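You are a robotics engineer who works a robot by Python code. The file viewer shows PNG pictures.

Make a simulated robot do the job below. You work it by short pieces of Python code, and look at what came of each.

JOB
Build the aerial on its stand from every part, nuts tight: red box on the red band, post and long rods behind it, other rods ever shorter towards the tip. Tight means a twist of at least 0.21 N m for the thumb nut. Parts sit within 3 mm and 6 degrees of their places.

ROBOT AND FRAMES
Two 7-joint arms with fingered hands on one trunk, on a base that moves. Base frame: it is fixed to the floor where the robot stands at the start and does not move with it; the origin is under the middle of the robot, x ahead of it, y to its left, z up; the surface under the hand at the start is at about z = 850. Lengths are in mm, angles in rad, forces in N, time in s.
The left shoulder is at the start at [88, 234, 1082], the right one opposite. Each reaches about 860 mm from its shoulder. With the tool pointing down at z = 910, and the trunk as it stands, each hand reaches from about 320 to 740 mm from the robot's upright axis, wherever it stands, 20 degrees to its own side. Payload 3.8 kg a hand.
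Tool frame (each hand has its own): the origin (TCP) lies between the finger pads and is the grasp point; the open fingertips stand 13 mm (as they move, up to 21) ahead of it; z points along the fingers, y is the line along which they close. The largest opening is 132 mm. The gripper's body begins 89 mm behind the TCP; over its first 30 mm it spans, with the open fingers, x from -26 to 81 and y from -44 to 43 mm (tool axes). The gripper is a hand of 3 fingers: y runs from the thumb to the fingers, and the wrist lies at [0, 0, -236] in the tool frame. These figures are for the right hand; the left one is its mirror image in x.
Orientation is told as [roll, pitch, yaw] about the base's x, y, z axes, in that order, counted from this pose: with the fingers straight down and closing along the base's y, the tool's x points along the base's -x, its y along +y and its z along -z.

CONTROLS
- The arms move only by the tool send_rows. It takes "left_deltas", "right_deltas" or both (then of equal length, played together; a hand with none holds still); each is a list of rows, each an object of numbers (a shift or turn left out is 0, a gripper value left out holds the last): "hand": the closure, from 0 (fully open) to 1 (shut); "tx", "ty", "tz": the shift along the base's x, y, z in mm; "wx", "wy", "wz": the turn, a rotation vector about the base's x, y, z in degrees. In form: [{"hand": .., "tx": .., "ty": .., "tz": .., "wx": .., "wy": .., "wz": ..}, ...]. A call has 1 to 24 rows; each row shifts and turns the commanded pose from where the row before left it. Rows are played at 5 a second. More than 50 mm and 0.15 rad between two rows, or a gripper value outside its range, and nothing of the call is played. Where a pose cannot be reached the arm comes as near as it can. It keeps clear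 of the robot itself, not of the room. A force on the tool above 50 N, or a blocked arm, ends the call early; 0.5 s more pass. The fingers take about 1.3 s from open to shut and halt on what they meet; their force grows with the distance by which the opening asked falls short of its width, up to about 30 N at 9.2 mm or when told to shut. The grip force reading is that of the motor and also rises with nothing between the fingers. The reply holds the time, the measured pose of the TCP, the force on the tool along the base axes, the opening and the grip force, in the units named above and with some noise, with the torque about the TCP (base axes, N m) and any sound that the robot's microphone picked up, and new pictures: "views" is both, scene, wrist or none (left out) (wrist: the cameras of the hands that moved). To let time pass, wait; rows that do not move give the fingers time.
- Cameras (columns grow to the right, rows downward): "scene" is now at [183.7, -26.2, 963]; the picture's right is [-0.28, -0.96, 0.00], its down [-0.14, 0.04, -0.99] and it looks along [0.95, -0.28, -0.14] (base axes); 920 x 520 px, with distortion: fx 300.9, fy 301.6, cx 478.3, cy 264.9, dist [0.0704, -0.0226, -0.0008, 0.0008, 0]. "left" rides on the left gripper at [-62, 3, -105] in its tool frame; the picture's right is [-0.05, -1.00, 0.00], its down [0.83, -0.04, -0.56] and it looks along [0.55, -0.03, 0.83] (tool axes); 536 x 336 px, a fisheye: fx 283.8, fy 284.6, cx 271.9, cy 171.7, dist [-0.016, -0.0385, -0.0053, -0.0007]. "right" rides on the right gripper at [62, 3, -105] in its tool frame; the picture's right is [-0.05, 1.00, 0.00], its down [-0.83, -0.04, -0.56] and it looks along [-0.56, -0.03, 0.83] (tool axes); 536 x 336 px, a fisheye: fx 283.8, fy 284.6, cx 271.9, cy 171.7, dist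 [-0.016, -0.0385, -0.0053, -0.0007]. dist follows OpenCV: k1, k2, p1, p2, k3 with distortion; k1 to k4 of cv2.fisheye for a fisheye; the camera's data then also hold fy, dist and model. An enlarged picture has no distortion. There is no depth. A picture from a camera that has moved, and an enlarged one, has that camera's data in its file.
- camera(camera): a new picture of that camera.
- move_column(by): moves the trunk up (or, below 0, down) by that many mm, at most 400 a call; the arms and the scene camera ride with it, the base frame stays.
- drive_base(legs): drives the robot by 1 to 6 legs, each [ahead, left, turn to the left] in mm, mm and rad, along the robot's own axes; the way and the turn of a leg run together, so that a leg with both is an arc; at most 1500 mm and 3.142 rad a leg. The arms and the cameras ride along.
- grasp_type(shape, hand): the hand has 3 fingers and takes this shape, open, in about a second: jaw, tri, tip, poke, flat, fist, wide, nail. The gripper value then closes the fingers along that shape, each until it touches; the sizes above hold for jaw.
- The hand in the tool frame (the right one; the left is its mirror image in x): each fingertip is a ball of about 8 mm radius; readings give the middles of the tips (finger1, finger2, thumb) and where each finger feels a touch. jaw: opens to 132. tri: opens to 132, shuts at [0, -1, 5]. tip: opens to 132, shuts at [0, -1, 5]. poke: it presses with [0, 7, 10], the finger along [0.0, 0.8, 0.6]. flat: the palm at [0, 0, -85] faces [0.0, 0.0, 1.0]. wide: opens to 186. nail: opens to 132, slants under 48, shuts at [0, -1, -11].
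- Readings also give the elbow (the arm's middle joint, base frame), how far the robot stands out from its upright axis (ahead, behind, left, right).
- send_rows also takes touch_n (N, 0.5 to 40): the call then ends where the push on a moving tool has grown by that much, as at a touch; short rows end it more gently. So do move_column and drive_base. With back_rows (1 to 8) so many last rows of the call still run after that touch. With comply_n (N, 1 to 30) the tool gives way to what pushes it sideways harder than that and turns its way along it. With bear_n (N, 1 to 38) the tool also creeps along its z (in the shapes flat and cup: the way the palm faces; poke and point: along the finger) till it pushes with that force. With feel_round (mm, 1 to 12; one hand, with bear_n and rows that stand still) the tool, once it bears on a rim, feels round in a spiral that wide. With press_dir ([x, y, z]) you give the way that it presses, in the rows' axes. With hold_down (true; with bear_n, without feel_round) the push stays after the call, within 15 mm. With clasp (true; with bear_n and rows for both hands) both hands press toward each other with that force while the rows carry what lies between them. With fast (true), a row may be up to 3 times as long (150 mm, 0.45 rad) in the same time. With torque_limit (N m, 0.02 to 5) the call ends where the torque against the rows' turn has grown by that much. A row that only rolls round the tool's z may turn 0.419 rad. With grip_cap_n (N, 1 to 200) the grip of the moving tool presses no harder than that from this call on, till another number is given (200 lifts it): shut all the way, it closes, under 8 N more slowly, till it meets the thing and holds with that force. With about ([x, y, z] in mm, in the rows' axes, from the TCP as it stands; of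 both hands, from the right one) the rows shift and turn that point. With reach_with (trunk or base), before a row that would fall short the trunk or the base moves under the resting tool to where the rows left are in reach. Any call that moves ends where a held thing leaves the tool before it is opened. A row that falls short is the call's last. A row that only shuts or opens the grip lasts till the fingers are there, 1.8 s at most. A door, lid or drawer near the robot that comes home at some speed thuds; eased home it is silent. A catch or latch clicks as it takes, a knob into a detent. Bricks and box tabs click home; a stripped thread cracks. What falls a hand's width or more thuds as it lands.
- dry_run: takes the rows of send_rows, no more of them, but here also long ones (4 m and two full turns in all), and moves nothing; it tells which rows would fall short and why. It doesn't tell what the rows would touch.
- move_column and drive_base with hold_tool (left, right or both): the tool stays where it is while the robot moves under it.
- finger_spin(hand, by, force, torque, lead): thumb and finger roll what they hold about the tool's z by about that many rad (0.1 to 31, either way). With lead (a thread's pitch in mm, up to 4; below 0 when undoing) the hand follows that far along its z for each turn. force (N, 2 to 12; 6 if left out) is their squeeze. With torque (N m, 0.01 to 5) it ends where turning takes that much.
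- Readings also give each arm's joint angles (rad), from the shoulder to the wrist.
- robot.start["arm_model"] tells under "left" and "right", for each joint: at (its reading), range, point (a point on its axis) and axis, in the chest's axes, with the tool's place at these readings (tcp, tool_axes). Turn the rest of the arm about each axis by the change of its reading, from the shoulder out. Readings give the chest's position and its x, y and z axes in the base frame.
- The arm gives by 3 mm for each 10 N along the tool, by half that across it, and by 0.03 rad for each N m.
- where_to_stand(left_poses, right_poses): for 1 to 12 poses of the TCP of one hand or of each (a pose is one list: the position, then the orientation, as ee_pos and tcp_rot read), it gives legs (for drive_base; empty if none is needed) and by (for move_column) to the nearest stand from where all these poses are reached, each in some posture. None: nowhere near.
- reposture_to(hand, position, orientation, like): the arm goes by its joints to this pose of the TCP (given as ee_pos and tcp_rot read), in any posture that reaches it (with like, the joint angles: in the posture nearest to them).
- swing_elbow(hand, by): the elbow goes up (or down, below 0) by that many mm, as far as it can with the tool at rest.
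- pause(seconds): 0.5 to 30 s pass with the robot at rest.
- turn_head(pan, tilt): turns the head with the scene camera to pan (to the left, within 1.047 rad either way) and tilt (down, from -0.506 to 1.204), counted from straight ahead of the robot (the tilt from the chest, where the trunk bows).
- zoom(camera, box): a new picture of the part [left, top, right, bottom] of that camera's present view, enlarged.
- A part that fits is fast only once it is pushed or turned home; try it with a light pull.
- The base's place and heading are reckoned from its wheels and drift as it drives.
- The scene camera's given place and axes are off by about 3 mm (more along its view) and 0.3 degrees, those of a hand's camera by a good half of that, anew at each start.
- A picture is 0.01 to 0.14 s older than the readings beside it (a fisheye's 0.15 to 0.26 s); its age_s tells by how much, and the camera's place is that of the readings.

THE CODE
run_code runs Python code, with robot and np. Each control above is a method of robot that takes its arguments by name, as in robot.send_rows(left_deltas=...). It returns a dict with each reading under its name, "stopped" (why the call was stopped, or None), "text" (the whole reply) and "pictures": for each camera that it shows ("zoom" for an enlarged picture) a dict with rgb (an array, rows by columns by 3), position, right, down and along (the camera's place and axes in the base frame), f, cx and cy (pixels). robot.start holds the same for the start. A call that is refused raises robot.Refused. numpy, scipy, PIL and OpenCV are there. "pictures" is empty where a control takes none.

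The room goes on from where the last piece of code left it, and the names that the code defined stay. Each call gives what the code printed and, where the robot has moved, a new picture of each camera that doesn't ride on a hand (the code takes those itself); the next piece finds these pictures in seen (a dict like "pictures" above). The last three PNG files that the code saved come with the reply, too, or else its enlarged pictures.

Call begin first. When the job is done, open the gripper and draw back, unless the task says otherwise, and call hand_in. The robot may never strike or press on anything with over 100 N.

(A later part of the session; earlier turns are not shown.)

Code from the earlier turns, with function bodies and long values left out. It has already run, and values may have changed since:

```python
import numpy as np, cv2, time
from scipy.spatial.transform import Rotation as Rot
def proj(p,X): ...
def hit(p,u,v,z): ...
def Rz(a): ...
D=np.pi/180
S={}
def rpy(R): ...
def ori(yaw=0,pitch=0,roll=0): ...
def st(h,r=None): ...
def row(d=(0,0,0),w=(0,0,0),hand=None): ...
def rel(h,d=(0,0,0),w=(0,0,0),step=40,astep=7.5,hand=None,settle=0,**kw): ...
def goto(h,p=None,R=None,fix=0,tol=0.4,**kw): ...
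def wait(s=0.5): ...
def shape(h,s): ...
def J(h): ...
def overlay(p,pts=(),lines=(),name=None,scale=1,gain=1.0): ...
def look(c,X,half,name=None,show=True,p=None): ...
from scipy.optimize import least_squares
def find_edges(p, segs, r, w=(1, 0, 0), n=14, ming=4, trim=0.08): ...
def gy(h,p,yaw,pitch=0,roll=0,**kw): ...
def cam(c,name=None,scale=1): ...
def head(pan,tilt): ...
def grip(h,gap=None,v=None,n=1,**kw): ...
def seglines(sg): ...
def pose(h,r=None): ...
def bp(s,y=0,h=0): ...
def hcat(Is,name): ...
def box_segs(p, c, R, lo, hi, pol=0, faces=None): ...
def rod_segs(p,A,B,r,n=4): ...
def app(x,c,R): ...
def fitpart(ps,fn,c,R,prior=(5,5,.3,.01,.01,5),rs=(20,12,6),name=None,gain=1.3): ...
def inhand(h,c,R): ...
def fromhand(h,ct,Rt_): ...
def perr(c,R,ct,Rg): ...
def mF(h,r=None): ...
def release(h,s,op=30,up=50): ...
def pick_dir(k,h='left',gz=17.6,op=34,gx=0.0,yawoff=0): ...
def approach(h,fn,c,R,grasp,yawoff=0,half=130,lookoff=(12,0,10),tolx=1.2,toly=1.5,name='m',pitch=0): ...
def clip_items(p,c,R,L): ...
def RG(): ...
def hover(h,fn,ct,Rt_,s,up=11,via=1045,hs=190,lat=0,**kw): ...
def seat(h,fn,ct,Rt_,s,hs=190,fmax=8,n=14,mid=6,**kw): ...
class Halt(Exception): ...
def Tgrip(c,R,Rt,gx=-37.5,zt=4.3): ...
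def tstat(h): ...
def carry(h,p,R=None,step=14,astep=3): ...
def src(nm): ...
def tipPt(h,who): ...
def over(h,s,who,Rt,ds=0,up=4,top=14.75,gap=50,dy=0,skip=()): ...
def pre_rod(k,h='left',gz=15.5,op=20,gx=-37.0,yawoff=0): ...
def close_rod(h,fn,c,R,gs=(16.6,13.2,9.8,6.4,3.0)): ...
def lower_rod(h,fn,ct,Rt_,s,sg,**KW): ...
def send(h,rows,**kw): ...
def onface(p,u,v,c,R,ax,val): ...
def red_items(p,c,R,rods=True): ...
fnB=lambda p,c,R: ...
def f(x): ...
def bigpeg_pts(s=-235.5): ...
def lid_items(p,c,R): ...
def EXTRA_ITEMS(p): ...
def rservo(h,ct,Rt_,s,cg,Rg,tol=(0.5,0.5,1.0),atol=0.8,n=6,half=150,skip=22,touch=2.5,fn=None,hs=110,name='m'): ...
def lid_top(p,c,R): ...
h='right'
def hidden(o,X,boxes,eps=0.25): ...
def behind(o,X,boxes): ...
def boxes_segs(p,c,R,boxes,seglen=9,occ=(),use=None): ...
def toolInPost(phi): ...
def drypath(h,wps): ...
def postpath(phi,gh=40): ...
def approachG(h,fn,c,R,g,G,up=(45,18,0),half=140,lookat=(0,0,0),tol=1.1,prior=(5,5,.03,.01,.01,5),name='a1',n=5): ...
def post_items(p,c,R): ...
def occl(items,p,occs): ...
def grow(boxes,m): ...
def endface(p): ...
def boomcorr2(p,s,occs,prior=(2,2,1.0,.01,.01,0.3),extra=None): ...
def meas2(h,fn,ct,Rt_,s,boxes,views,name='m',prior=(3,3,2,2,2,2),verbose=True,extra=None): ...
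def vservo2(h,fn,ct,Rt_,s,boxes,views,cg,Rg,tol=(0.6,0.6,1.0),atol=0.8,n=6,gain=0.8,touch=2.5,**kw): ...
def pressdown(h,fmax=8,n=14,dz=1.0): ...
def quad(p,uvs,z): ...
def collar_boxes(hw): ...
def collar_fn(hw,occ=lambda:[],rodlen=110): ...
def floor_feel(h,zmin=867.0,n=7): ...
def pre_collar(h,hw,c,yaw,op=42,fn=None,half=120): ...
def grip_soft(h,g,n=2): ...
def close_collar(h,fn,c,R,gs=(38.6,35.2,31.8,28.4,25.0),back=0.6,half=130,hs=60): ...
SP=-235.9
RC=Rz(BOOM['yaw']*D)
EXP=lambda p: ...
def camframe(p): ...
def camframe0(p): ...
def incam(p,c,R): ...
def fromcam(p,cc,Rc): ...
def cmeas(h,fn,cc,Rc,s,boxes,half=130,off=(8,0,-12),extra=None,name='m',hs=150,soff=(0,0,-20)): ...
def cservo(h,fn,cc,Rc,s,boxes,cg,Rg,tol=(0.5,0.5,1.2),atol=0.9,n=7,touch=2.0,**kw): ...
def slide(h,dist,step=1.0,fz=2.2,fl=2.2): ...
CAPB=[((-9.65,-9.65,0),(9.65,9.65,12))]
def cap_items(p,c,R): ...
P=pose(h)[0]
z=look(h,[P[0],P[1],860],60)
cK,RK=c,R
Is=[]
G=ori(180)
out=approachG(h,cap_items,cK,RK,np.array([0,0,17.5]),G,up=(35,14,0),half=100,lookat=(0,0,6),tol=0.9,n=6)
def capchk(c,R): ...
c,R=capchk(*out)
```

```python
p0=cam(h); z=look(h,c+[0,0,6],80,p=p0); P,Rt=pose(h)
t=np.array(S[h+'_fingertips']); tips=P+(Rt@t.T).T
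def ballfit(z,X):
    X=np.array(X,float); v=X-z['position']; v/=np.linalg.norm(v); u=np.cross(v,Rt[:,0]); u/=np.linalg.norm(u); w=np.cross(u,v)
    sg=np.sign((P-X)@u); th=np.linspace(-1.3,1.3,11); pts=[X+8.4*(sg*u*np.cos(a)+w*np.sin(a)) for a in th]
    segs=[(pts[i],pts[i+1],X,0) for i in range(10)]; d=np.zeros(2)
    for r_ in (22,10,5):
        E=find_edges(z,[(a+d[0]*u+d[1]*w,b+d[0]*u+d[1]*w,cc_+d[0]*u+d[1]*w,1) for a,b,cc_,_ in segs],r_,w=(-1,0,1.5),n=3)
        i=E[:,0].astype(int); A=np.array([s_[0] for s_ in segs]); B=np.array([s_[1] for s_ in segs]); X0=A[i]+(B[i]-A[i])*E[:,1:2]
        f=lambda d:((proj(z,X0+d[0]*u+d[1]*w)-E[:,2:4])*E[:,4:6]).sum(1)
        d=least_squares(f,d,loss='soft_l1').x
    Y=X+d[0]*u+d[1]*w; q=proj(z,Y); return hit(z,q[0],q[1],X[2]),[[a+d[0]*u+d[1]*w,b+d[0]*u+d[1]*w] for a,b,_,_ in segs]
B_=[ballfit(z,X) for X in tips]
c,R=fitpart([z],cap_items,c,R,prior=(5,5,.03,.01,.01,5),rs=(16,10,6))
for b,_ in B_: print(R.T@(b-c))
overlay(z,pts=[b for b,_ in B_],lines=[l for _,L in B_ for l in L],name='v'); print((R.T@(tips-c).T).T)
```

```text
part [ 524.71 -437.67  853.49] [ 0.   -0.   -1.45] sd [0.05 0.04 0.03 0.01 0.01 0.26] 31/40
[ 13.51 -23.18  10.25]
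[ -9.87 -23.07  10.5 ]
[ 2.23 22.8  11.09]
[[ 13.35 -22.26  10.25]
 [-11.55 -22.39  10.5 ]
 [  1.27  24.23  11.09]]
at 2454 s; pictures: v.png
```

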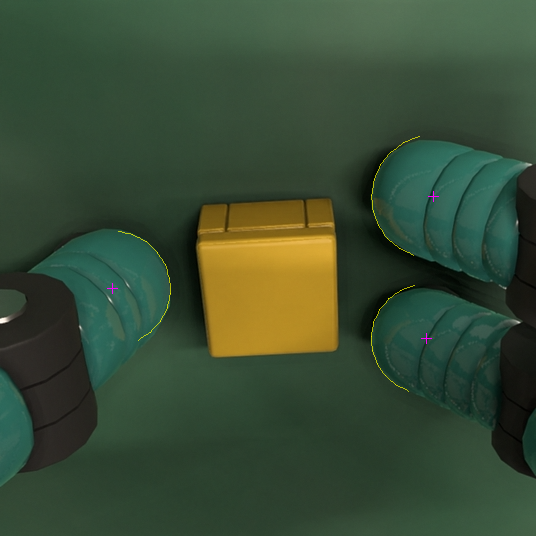

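```python
def capoff():
    global P,Rt,c,R
    p0=cam(h); z=look(h,c+[0,0,6],80,p=p0); P,Rt=pose(h); t=np.array(S[h+'_fingertips']); tips=P+(Rt@t.T).T
    c,R=fitpart([z],cap_items,c,R,prior=(5,5,.03,.01,.01,5),rs=(16,10,6))
    B=np.array([R.T@(ballfit(z,X)[0]-c) for X in tips]); e=np.array([(B[0,0]+B[1,0])/2,((B[0,1]+B[1,1])/2+B[2,1])/2,B[:,2].mean()]); print('  off',e); return e
e=np.array([1.85,0,0])
for i in range(6):
    send(h,[row((-0.6*e[0],-0.4*e[1] if abs(e[1])>1.5 else 0,0)),row(),row()]); wait(0.5); e=capoff()
    if abs(e[0])<0.7 and abs(e[1])<2: break
print(mF(h),S.get(h+'_touch'))
if abs(e[0])<1.0 and e[2]<11.3:
    ct,Rt_=inhand(h,c,R)
    for g in (24.6,21.2,17.8,14.4,11.0): grip_soft(h,g,n=2); tstat(h)
    print(mF(h)); rel(h,(0,0,15),step=3); wait(0.7); tstat(h); st(h)
    c,R=fromhand(h,ct,Rt_); p0=cam(h); z=look(h,c+[0,0,6],70,p=p0); z2=look('scene',c+[0,0,6],35)
    c,R=fitpart([z],cap_items,c,R,prior=(3,3,2,2,2,3),rs=(24,16,10,6)); ct,Rt_=inhand(h,c,R); print(ct,Rot.from_matrix(Rt_@G).as_rotvec()/D)
    hcat([overlay(q,lines=[l for it in cap_items(q,c,R) for l in seglines(it[1])],gain=1.3) for q in (z,z2)],'v')
```

```text
part [ 523.39 -437.64  853.49] [ 0.   -0.   -1.39] sd [0.05 0.04 0.03 0.01 0.01 0.26] 30/30
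  off [-0.26  0.78 11.1 ]
[-0.32  0.09 -0.08] None
2456.5 25.9 0.1 None
2457.5 20.5 0.0 None
2459.0 16.6 1.9 [[10.8, 8.8, 5.0], [-7.7, 10.1, 5.5], [0.3, -10.0, 4.0]]
2460.1 15.9 5.0 [[11.9, 9.1, 4.8], [-7.4, 10.9, 5.0], [1.3, -9.6, 3.6]]
2461.2 11.6 4.5 [[11.3, 11.5, 4.3], [-5.3, 7.1, 3.7], [2.7, -4.8, 2.5]]
[0.09 0.17 0.23]
2463.4 11.2 0.6 [[10.0, 10.8, 4.8], None, [2.2, -5.9, 4.1]]
right p [ 525.57 -437.09  883.2 ] rpy [  0.17  -0.46 178.27] F [ 0.98 -0.08  0.1 ] T [-0.04  0.01  0.02] gap 11.2 gf 0.6 | None left_mean force: [0.03, 0.37, 0.01] | right_mean force: [-0.07, -0.11, -0.38] | right_touch: [[10.0, 10.8, 4.8], -, [2.2, -5.9, 4.1]]
part [ 525.34 -438.11  866.06] [ 1.97  0.29 -2.5 ] sd [0.35 0.21 0.7  0.73 1.83 0.88] 12/13
[-0.06  0.97 17.15] [2.15 0.18 0.77]
at 2463 s; pictures: scene, v.png
```

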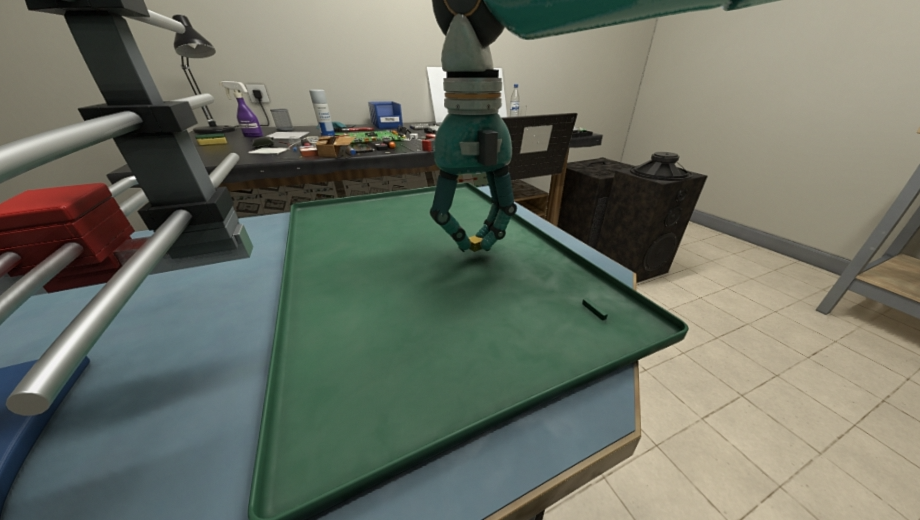

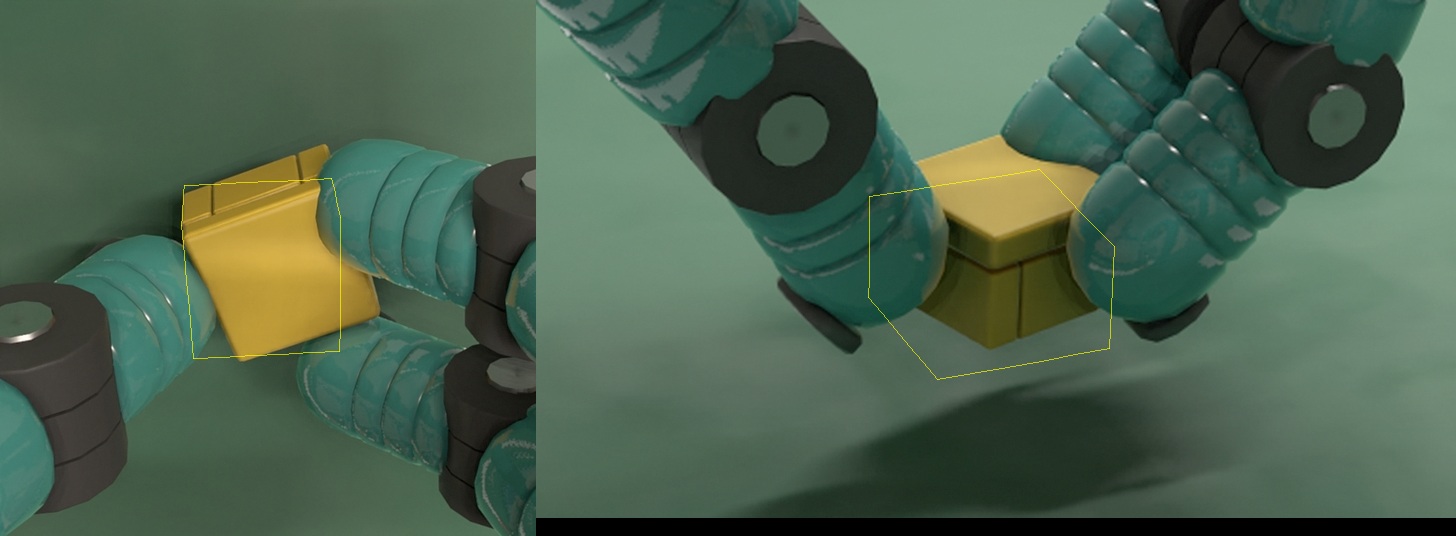

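```python
rel(h,(0,0,-9),step=3); tstat(h)
grip_soft(h,7.6,n=3); tstat(h); wait(1.5); tstat(h); print(S[h+'_fingertips'])
p0=cam(h); z=look(h,pose(h)[0]+[4,0,-8],70,p=p0); z2=look('scene',pose(h)[0]+[4,0,-8],35)
hcat([overlay(q,gain=1.3) for q in (z,z2)],'v')
```

```text
2464.5 10.3 1.6 [[9.9, 11.1, 5.6], None, [1.6, -6.9, 4.3]]
2465.8 9.6 5.5 [[11.3, 12.1, 4.3], [-5.1, 7.3, 3.1], [2.1, -5.8, 4.1]]
2467.3 9.6 5.6 [[11.5, 12.4, 4.5], [-5.2, 6.7, 4.0], [2.4, -6.4, 4.1]]
[[11.7, 14.4, 4.4], [-12.3, 8.9, 4.3], [0.5, -12.4, 3.4]]
at 2467 s; pictures: scene, v.png
```

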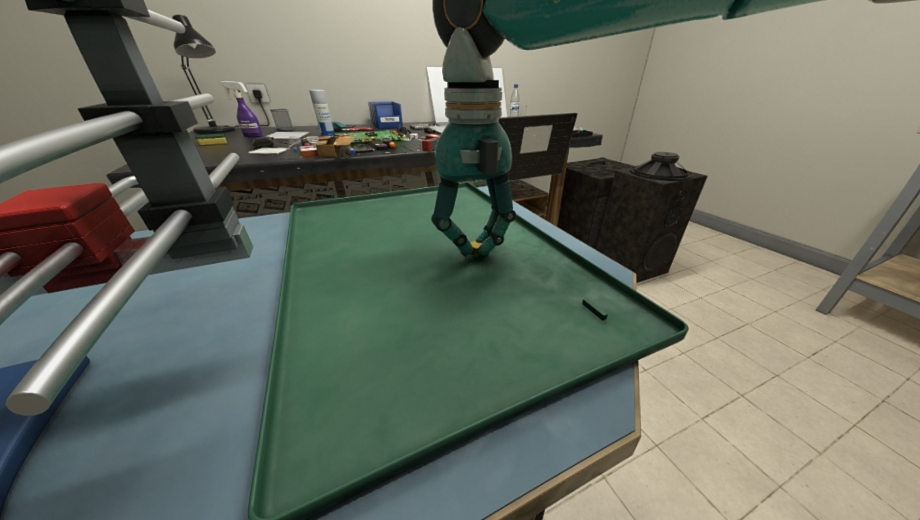

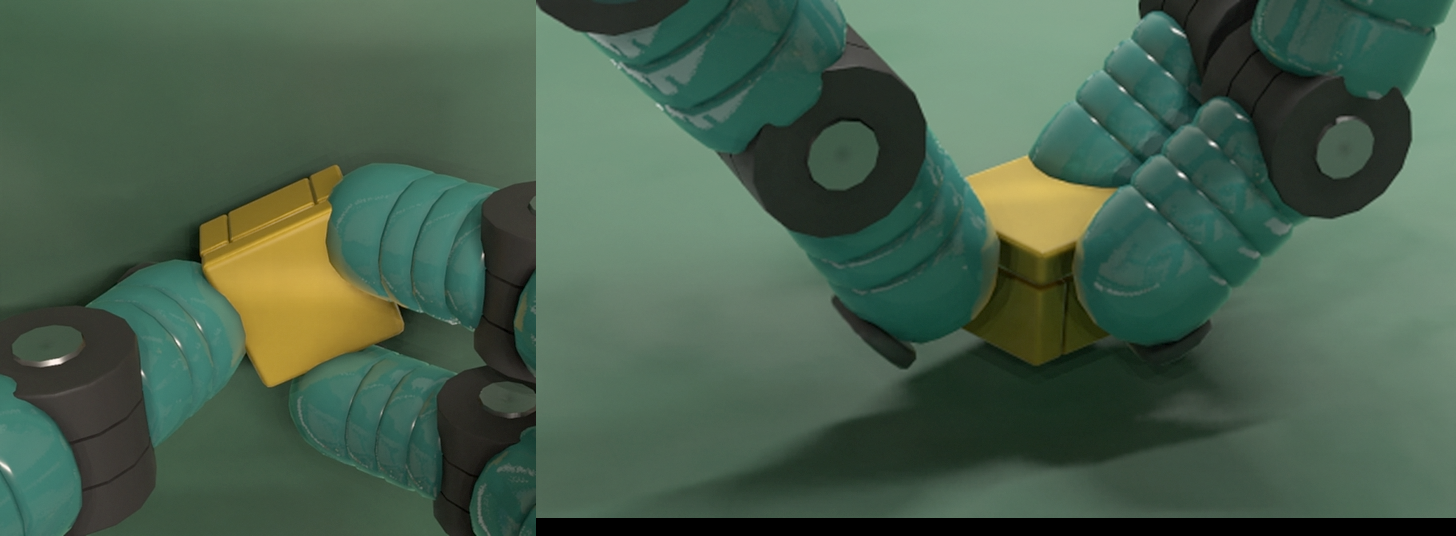

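```python
k=9.4
pts=[((k,k,11.8),(203,264)),((-k,k,11.8),(268,387)),((-k,-k,11.8),(404,332)),((k,k,0.1),(199,225)),((k,-k,0.1),(336,164))]
pts2=[((-k,k,11.8),(1043-536,254)),((k,-k,11.8),(1030-536,156)),((-k,k,0.1),(1038-536,366))]
P,Rt=pose(h); c0=P+[4,0,-14]; R0c=Rz(21*D)
def f(x):
    c,R=app(x,c0,R0c); o=[proj(z,c+R@np.array(X,float))-np.array(q) for X,q in pts]
    o+=[proj(z2,c+x[6:9]+R@np.array(X,float))-np.array(q) for X,q in pts2]
    return np.concatenate(o+[x[6:9]/0.5])
s_=least_squares(f,np.zeros(9)); c,R=app(s_.x,c0,R0c); print(c,Rot.from_matrix(R).as_euler('xyz',degrees=True),s_.x[6:],s_.fun.round(1)); print(inhand(h,c,R)[0])
c1,R1=fitpart([z],cap_items,c,R,prior=(.5,.5,.5,1,1,1),rs=(6,4))
c2,R2=fitpart([z2],cap_items,c+s_.x[6:],R,prior=(1,1,1,2,2,1),rs=(6,4))
hcat([overlay(z,lines=seglines(box_segs(z,c,R,*CAPB[0])),gain=1.3),overlay(z2,lines=seglines(box_segs(z2,c+s_.x[6:],R,*CAPB[0])),gain=1.3)],'v')
```

```text
[ 528.23 -441.11  860.85] [ 3.42  2.42 20.83] [-0.67 -0.21 -0.49] [-3.6  0.6  0.6 -0.3  1.1 -4.6  3.1  3.3 -0.7  1.1 -3.9  3.8  3.6 -0.4  0.3 -3.7 -1.3 -0.4 -1. ]
[ 3.81  3.76 13.83]
part [ 528.55 -440.9   861.06] [ 4.44  0.8  18.92] sd [0.11 0.06 0.24 0.51 0.8  0.27] 32/38
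part [ 527.33 -440.82  860.77] [ 5.06 -1.98 20.62] sd [0.78 0.38 0.46 0.96 0.42 0.82] 16/17
at 2467 s; pictures: v.png
```

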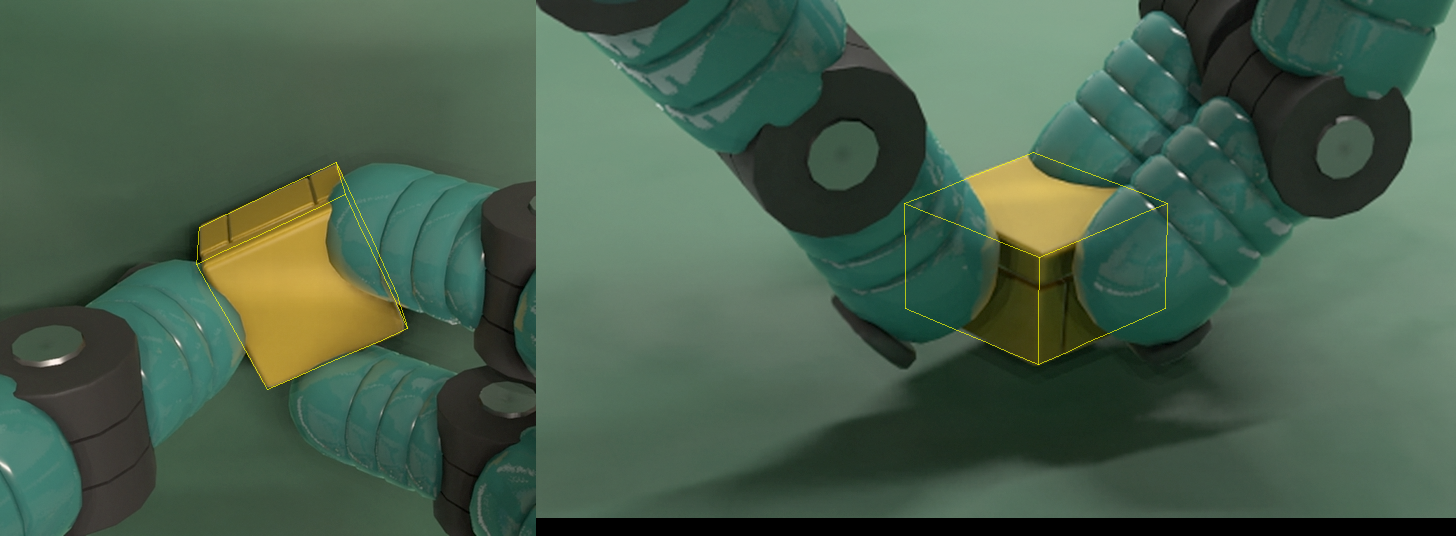

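```python
R=Rot.from_euler('xyz',[3.8,1.3,20.2],degrees=True).as_matrix(); c=np.array([528.3,-441.0,860.9])
ct,Rt_=inhand(h,c,R); cc,Rc=incam(p0,c,R); Rt=RC@Rt_.T; print(rpy(Rt))
carry(h,[520,-435,900],Rt,step=6,astep=2); wait(2.0); tstat(h)
p1=cam(h); c,R=fromcam(p1,cc,Rc); z=look(h,c+[0,0,6],70,p=p1); z2=look('scene',c+[0,0,6],35)
c1,R1=fitpart([z],cap_items,c,R,prior=(.5,.5,.5,1,1,1),rs=(8,6,4)); print(c1-c)
hcat([overlay(q,lines=seglines(box_segs(q,c,R,*CAPB[0])),gain=1.3) for q in (z,z2)],'v')
```

```text
[  3.21   2.16 157.51]
2470.0 9.0 4.1 [[9.8, 10.6, 5.9], [-5.0, 7.0, 3.4], [2.2, -5.8, 4.5]]
2472.0 9.9 5.7 [[10.5, 12.0, 6.3], [-4.5, 7.1, 3.9], [1.7, -6.3, 4.3]]
part [ 522.8  -441.88  886.83] [ 0.69 -1.1  -1.9 ] sd [0.1  0.07 0.24 0.62 0.84 0.29] 36/41
[0.16 0.1  0.18]
at 2472 s; pictures: scene, v.png
```

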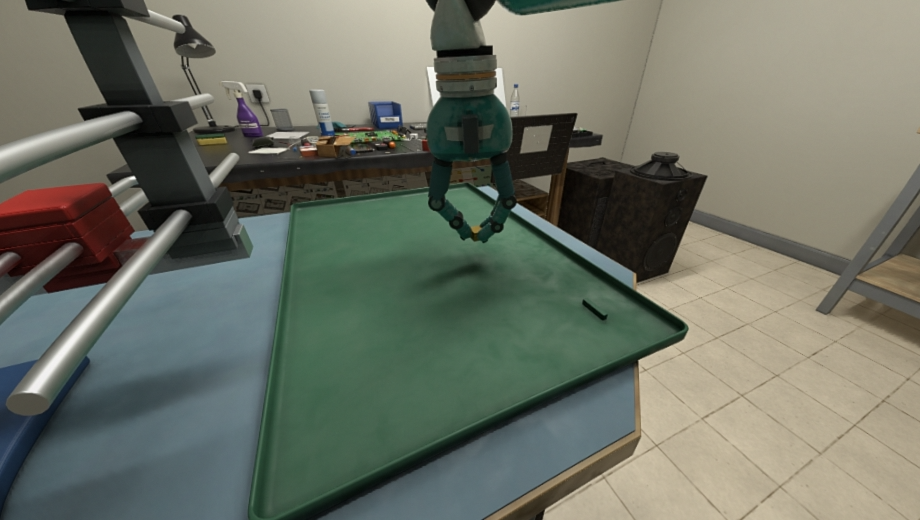

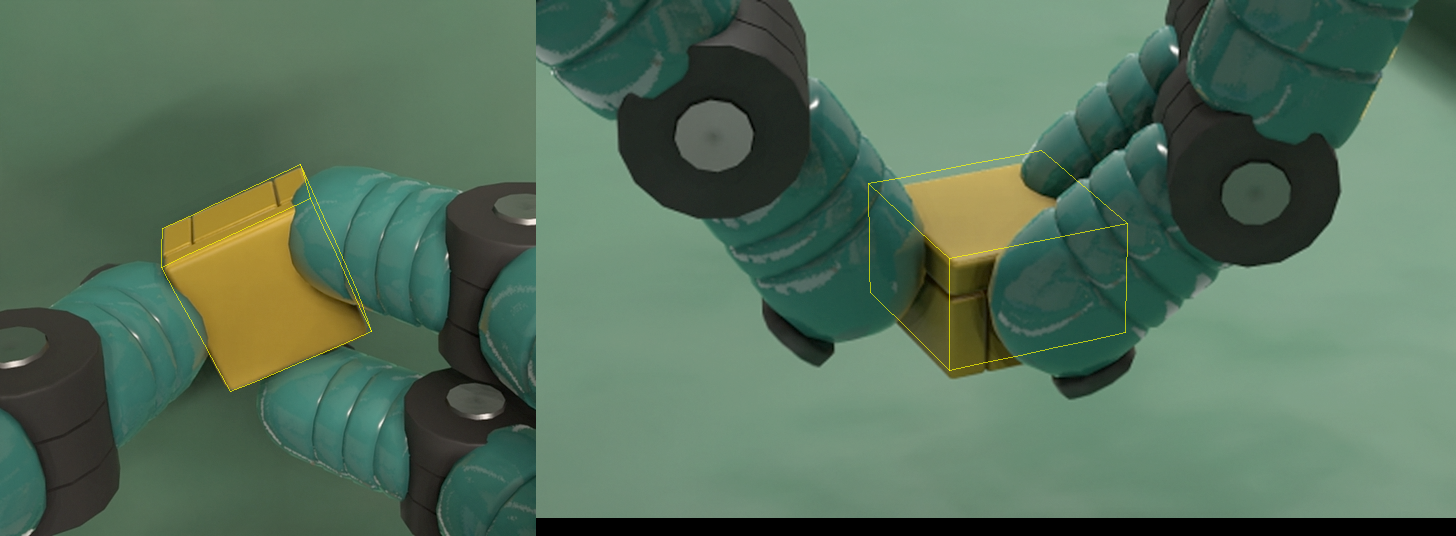

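```python
carry(h,[500,-400,1010],step=12); carry(h,[470,-330,1135],step=12)
T=bp(SP,0,141)-Rt@ct
carry(h,[T[0],T[1]-25,1135],Rt,step=8); carry(h,T,Rt,step=5); head(0.2,0.05); wait(0.6); print(J(h))
p1=cam(h); c,R=fromcam(p1,cc,Rc); z=look(h,c+[0,0,6],70,p=p1)
c1,R1=fitpart([z],cap_items,c,R,prior=(.5,.5,.5,1,1,1),rs=(8,6,4),name='v'); print(c1-c)
c,R=cmeas(h,cap_items,cc,Rc,SP,CAPB,extra=EXP,hs=110,soff=(0,0,-12)); print(perr(c,R,bp(SP,0,141),RC))
```

```text
2474.3 9.8 5.6 [[9.7, 12.1, 6.0], [-5.1, 7.3, 3.5], [2.2, -5.8, 3.4]]
2477.9 9.8 5.6 [[10.1, 12.2, 5.8], [-4.7, 7.3, 4.6], [1.2, -5.4, 3.4]]
2481.4 9.8 5.6 [[9.6, 12.2, 6.0], [-4.9, 7.7, 4.1], [1.9, -5.8, 3.3]]
2482.8 9.8 5.5 [[9.3, 12.1, 6.0], [-5.0, 7.5, 4.4], [1.8, -6.2, 4.3]]
[ 2.04  0.48 -1.26  1.36 -1.26  1.76  0.17]
part [ 440.4  -206.96 1118.05] [ 1.08 -0.67 -1.61] sd [0.1  0.06 0.25 0.56 0.84 0.26] 35/40
[0.27 0.15 0.21]
part [ 439.93 -207.31 1116.86] [-0.38 -1.77  0.26] sd [0.05 0.1  0.07 0.43 0.41 0.49] 28/30
   hand [ -1.8   -2.67 143.85] x [ 0.22  1.64 -0.2  -0.23] 83/97  scene [ -1.8   -1.22 142.66]
(array([ 1.8 ,  1.94, -1.66]), array([ 0.2 ,  1.06, -0.72]))
at 2485 s; pictures: scene, v.png, m.png
```

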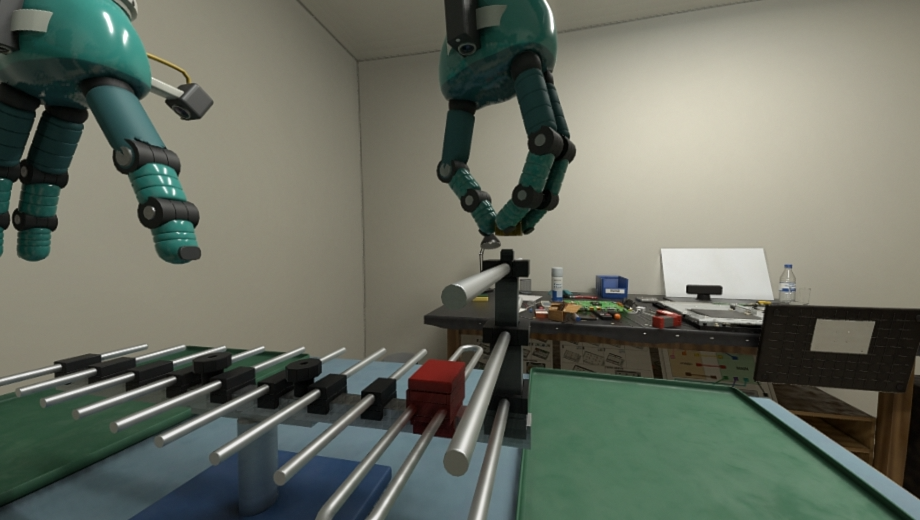

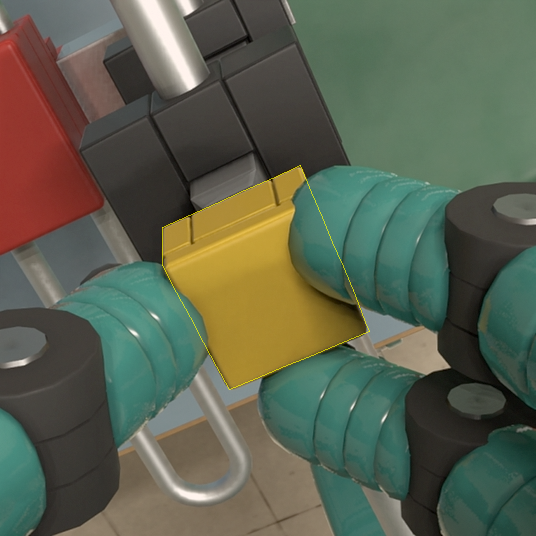

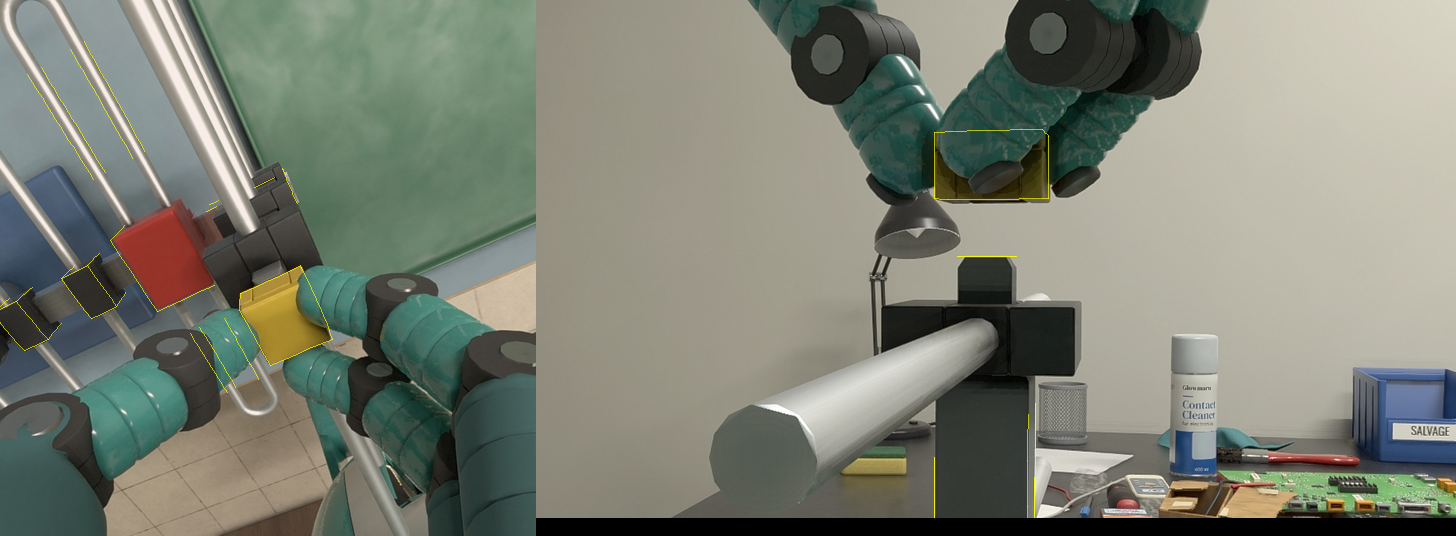

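```python
def top_items(p,c,R,occ):
    c=np.array(c,float); B=[((-17,-17,0),(17,17,12)),((-5,-5,12),(5,5,18.5))]
    sil,inn=boxes_segs(p,c,R,B,seglen=5,occ=[((17,-4,2),(150,4,10)),((-150,-4,2),(-17,4,10))])
    sg=[q for q in sil+inn if max((R.T@(q[0]-c))[2],(R.T@(q[1]-c))[2])<18.4 or abs((R.T@(q[0]-q[1]))[2])>1]
    rs=rod_segs(p,c+R@[20,0,6],c+R@[45,0,6],3.9,n=3)
    return occl([(p,sg,3,(.3,.5,.2)),(p,rs,2,(.3,.4,.3))],p,occ)
def capmeas(name='m'):
    p2=look('scene',bp(SP,0,133),70); p1=cam(h); c,R=fromcam(p1,cc,Rc)
    ft=lambda p,c_,R_:[(p,[q for q in boxes_segs(p,c_,R_,[((-5,-5,12),(5,5,20)),((-17,-17,0),(17,17,12))],seglen=4,occ=[((-150,-4,2),(-17,4,10))])[0]],3,(.3,.4,.3))]
    ct_,Rt__=fitpart([p2],lambda p,c_,R_:occl(ft(p,c_,R_),p,[(c,R,grow(CAPB,1.5))]),bp(SP,0,112),RC,prior=(.05,3,3,.1,.1,.1),rs=(20,10,5))
    fb=lambda p,c_,R_:[(p,[q for q in box_segs(p,c_,R_,(-9.6,-9.6,0),(9.6,9.6,6),pol=1) if q[3] and min((R_.T@(q[0]-c_))[2],(R_.T@(q[1]-c_))[2])<1],8,(0,0,-1.5))]
    cs,Rs=fitpart([p2],fb,c+(ct_-bp(SP,0,112)),R,prior=(.05,3,3,2,.3,.1),rs=(20,10,5))
    hz=cs[2]-ct_[2]
    z=look(h,c+[6,0,-4],85,p=p1); occ=[(c,R,grow(CAPB,1.0))]
    k_,Rk=fitpart([z],lambda p,c_,R_:top_items(p,c_,R_,occ),[bp(SP)[0],bp(SP)[1],c[2]-hz],RC,prior=(4,4,.05,.1,.1,1),rs=(24,14,8,5))
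    e=np.array([k_[0]-c[0],k_[1]-c[1],112+hz]); w=Rot.from_matrix(Rk@R.T).as_rotvec()/D
    print('  to go a,b',e[:2],'scene b',round(ct_[1]-cs[1],2),'height',round(e[2],2),'w',w,'scene roll',Rot.from_matrix(Rs).as_euler('xyz',degrees=True)[0].round(1))
    hcat([overlay(z,lines=[l for i in top_items(z,k_,Rk,occ)+cap_items(z,c,R) for l in seglines(i[1])],gain=1.5),overlay(p2,lines=[l for i in ft(p2,ct_,Rt__)+fb(p2,cs,Rs) for l in seglines(i[1])],gain=1.4)],name)
    return e,w,ct_[1]-cs[1]
rel(h,(1.2,1.4,-5),step=2,settle=2,touch_n=2); wait(0.5)
e,w,sb=capmeas()
```

```text
part [ 441.74 -205.94 1085.71] [-0.26  0.02 -0.56] sd [0.05 0.03 0.02 0.07 0.07 0.08] 72/80
part [ 441.86 -205.33 1111.77] [ 0.28 -0.15 -0.4 ] sd [0.05 0.04 0.04 0.28 0.22 0.09] 28/29
part [ 442.99 -205.44 1086.65] [ 0.03 -0.07 -0.11] sd [0.05 0.05 0.05 0.1  0.1  0.13] 63/72
  to go a,b [ 1.15 -0.57] scene b -0.61 height 138.06 w [-0.11 -0.    0.33] scene roll 0.3
at 2487 s; pictures: scene, m.png
```

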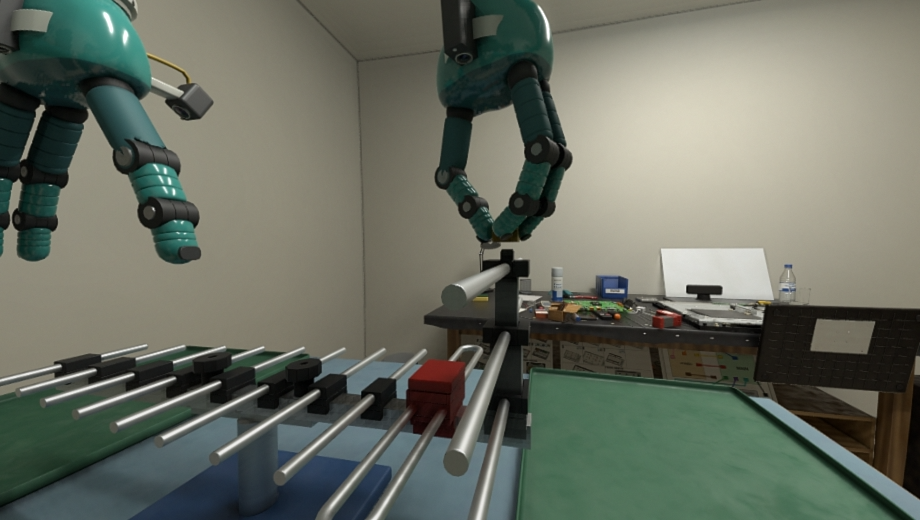

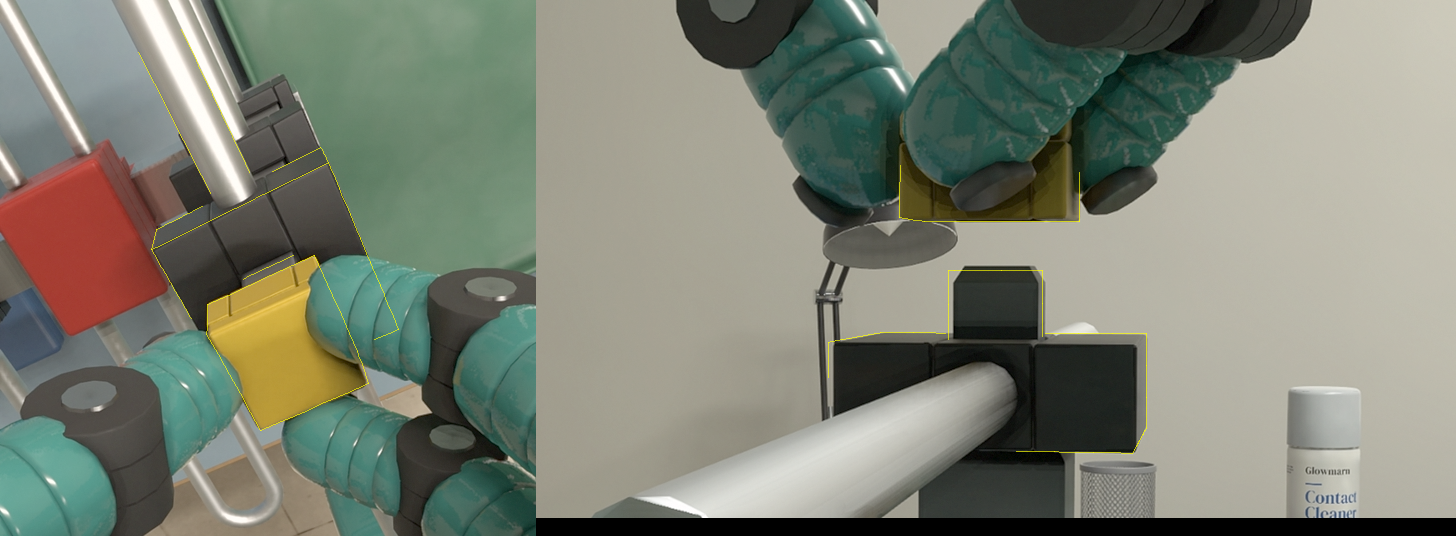

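```python
for i in range(6):
    ex=np.array([e[0],(e[1]+sb)/2-0.15,134-e[2]])
    if i>0 and abs(ex[0])<0.6 and abs(ex[1])<0.6 and abs(ex[2])<1.5: break
    r=rel(h,ex*np.array([0.55,0.55,0.8]),step=2,settle=2,touch_n=2); wait(0.5); e,w,sb=capmeas('v')
if abs(e[0])<1.0 and abs(sb)<1.0:
    ok=slide(h,8,step=1.0,fz=1.8,fl=1.8); print(ok); tstat(h)
overlay(look('scene',bp(SP,0,130),70),gain=1.4,name='w'); st(h)
```

```text
part [ 441.74 -205.94 1085.7 ] [-0.26  0.02 -0.56] sd [0.05 0.03 0.02 0.07 0.07 0.08] 72/80
part [ 440.7  -203.8  1108.09] [ 0.08  0.08 -0.43] sd [0.05 0.05 0.06 0.29 0.29 0.1 ] 21/24
part [ 441.29 -204.93 1086.89] [ 0.01 -0.07 -0.05] sd [0.05 0.05 0.05 0.1  0.1  0.13] 61/68
  to go a,b [ 0.61 -0.58] scene b -2.13 height 134.38 w [-0.11 -0.08  0.45] scene roll 0.1
part [ 441.74 -205.94 1085.7 ] [-0.26  0.02 -0.57] sd [0.05 0.03 0.02 0.07 0.07 0.08] 72/80
part [ 441.43 -207.02 1108.11] [ 0.06 -0.18 -0.52] sd [0.05 0.05 0.05 0.3  0.23 0.1 ] 24/29
part [ 441.75 -205.43 1087.32] [ 0.01 -0.06 -0.27] sd [0.04 0.05 0.05 0.1  0.1  0.14] 57/66
  to go a,b [0.35 0.9 ] scene b 1.08 height 134.41 w [-0.1  -0.01  0.32] scene roll 0.1
part [ 441.74 -205.94 1085.7 ] [-0.26  0.02 -0.57] sd [0.05 0.03 0.02 0.07 0.07 0.08] 71/80
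part [ 441.43 -206.98 1108.12] [ 0.01 -0.19 -0.52] sd [0.05 0.06 0.05 0.31 0.24 0.1 ] 22/28
part [ 441.78 -205.5  1087.4 ] [ 0.01 -0.08 -0.2 ] sd [0.04 0.05 0.05 0.1  0.1  0.14] 58/67
  to go a,b [0.37 0.85] scene b 1.05 height 134.42 w [-0.09 -0.03  0.37] scene roll 0.0
part [ 441.74 -205.94 1085.7 ] [-0.26  0.02 -0.57] sd [0.05 0.03 0.02 0.07 0.07 0.08] 71/80
part [ 441.43 -207.02 1108.12] [ 0.02 -0.19 -0.52] sd [0.05 0.05 0.05 0.3  0.23 0.1 ] 24/28
part [ 441.77 -205.45 1087.4 ] [ 0.01 -0.06 -0.36] sd [0.04 0.05 0.05 0.1  0.1  0.14] 56/66
  to go a,b [0.36 0.89] scene b 1.08 height 134.41 w [-0.09 -0.01  0.22] scene roll 0.0
part [ 441.74 -205.94 1085.7 ] [-0.26  0.02 -0.57] sd [0.05 0.03 0.02 0.07 0.07 0.08] 71/80
part [ 441.43 -207.02 1108.13] [ 0.   -0.19 -0.53] sd [0.05 0.05 0.05 0.28 0.23 0.1 ] 24/27
part [ 441.78 -205.47 1087.39] [ 0.01 -0.07 -0.29] sd [0.05 0.05 0.05 0.1  0.1  0.14] 56/66
  to go a,b [0.37 0.86] scene b 1.08 height 134.42 w [-0.09 -0.02  0.29] scene roll 0.0
part [ 441.74 -205.94 1085.7 ] [-0.26  0.02 -0.56] sd [0.05 0.03 0.02 0.06 0.07 0.08] 72/81
part [ 442.65 -206.69 1107.07] [-0.02 -0.17 -0.4 ] sd [0.05 0.05 0.05 0.28 0.23 0.1 ] 21/28
part [ 441.96 -206.06 1086.36] [ 0.02 -0.06 -0.01] sd [0.05 0.05 0.05 0.1  0.1  0.13] 54/62
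  to go a,b [-0.66  0.61] scene b 0.76 height 133.37 w [-0.07 -0.01  0.47] scene roll -0.0
True
2501.7 9.8 6.1 [[9.3, 11.5, 6.1], [-5.0, 7.2, 4.0], [1.8, -5.6, 4.5]]
right p [ 440.28 -199.31 1113.6 ] rpy [  3.04   2.29 157.53] F [-0.44 -0.26 -0.5 ] T [-0.01  0.04 -0.02] gap 9.8 gf 6.1 | None left_mean force: [0.18, 0.02, 0.13] | right_mean force: [0.14, -0.35, -0.29] | right_touch: [[9.3, 11.5, 6.1], [-5.0, 7.2, 4.0], [1.8, -5.6, 4.5]] | right joints allow a turn about the tool's z of: [3.491, -3.142]
at 2502 s; pictures: scene, v.png, w.png
```

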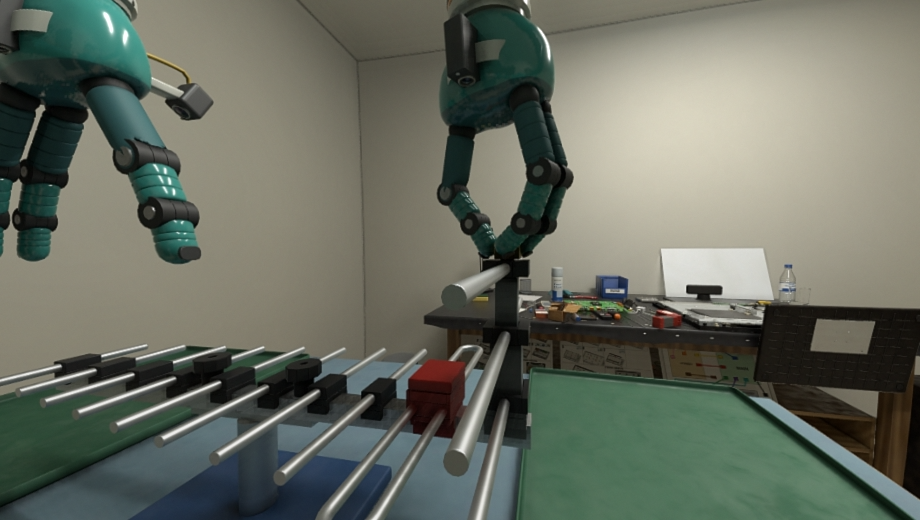

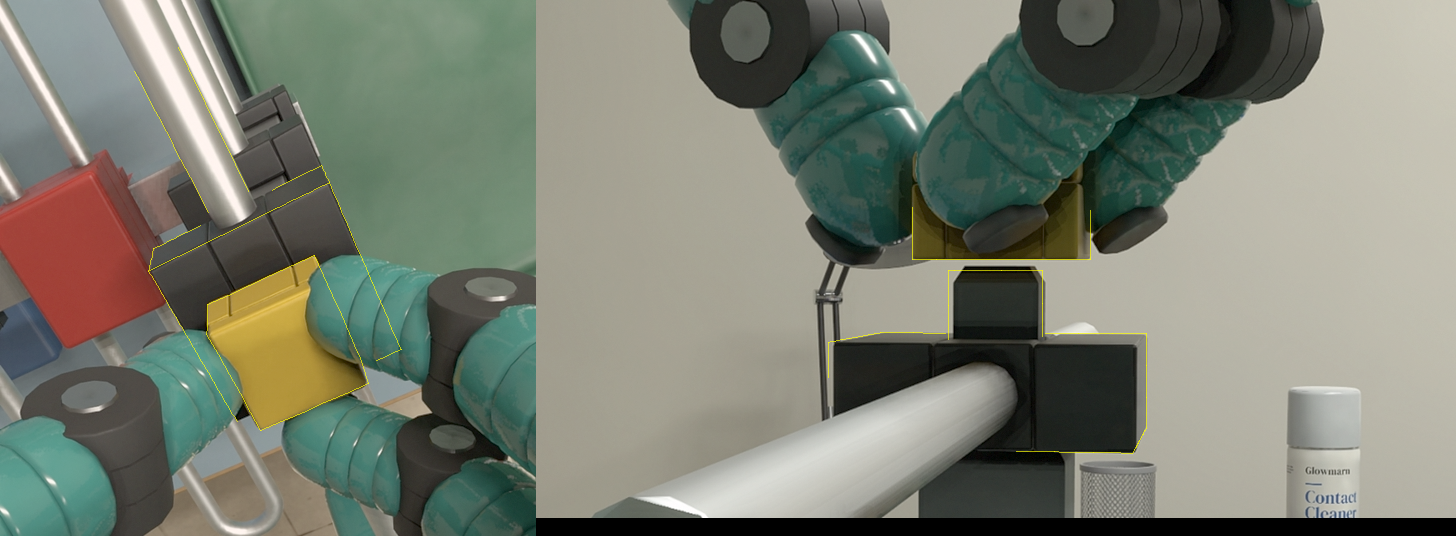

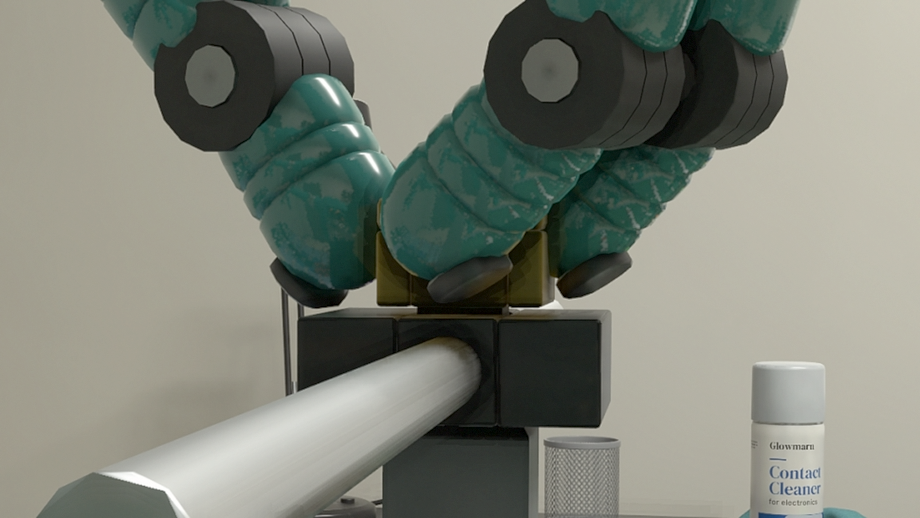

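```python
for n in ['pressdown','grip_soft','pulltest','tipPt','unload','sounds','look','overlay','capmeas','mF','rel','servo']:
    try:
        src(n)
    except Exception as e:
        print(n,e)
print(st(h) if callable(st) else st)
```

```text
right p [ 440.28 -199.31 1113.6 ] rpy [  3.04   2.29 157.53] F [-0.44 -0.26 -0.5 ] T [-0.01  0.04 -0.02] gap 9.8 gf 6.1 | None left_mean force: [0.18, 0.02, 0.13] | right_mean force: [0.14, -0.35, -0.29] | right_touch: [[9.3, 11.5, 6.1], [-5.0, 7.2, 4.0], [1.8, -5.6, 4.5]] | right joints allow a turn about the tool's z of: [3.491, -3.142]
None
at 2502 s; pictures: none, as the robot has not moved
```

```python
import inspect
print(S['right_fingertips'], S.get('right_touch'))
p=cam('right','r0',2)
z=look('scene',bp(SP,0,125),40,'z0')
z2=look('right',bp(SP,0,125),50,'z1')
```

```text
[[11.7, 14.4, 4.4], [-12.1, 9.9, 3.6], [0.0, -12.2, 3.7]] [[9.3, 11.5, 6.1], [-5.0, 7.2, 4.0], [1.8, -5.6, 4.5]]
at 2502 s; pictures: r0.png, z0.png, z1.png
```

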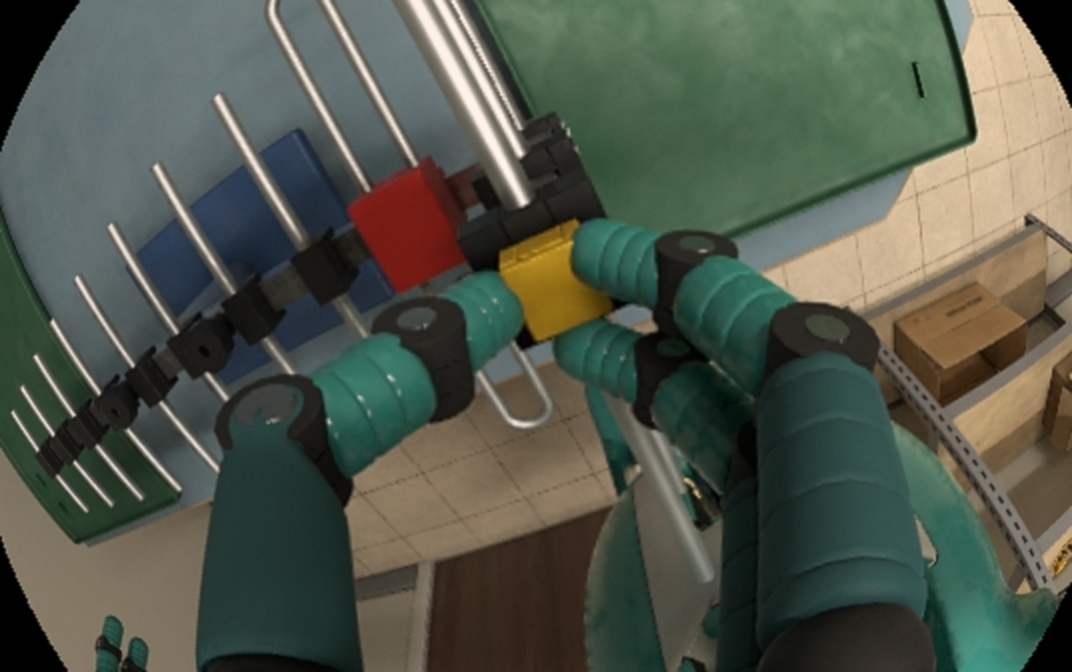

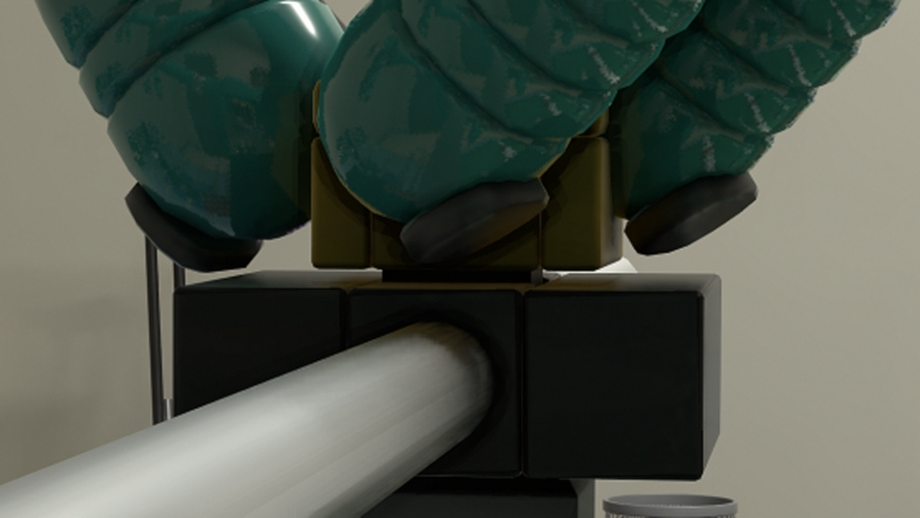

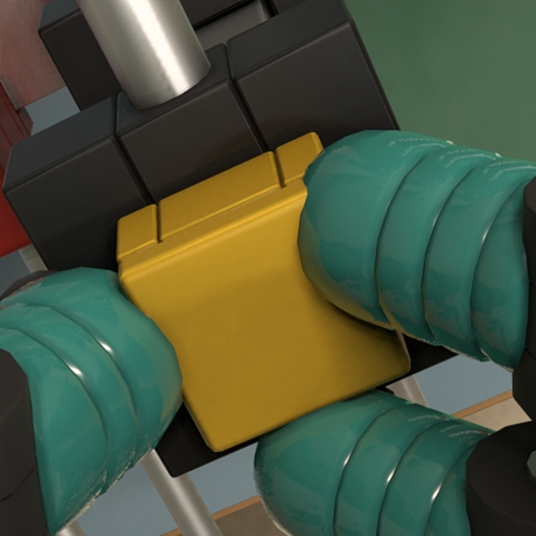

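```python
h='right'
try:
    sn=pressdown(h,3.0,5,dz=0.6)
    print(sn)
except Halt as e: print('HALT',e)
st(h)
z=look('scene',bp(SP,0,125),40,'z0')
```

```text
1 F [ 0.04 -0.54  0.99] [] [[9.4, 12.6, 6.2], [-4.9, 7.5, 3.6], [3.4, -7.3, 5.2]]
3 F [0.34 0.1  2.11] [] [[11.4, 11.5, 4.8], [-9.6, 7.5, 11.4], [2.5, -6.2, 4.2]]
4 F [ 0.58 -0.04  2.77] [] [[9.6, 12.1, 6.8], [-4.8, 7.0, 4.8], [1.5, -6.7, 5.6]]
False
right p [ 440.52 -198.17 1112.8 ] rpy [  2.92   2.29 157.47] F [ 0.26 -0.44  2.5 ] T [ 0.03 -0.01  0.03] gap 10.4 gf 9.0 | None left_mean force: [-0.37, -0.09, 0.01] | right_mean force: [0.53, -0.23, 2.77] | right_touch: [[9.6, 12.1, 6.8], [-4.8, 7.0, 4.8], [1.5, -6.7, 5.6]] | right joints allow a turn about the tool's z of: [3.491, -3.142]
at 2507 s; pictures: scene, z0.png
```

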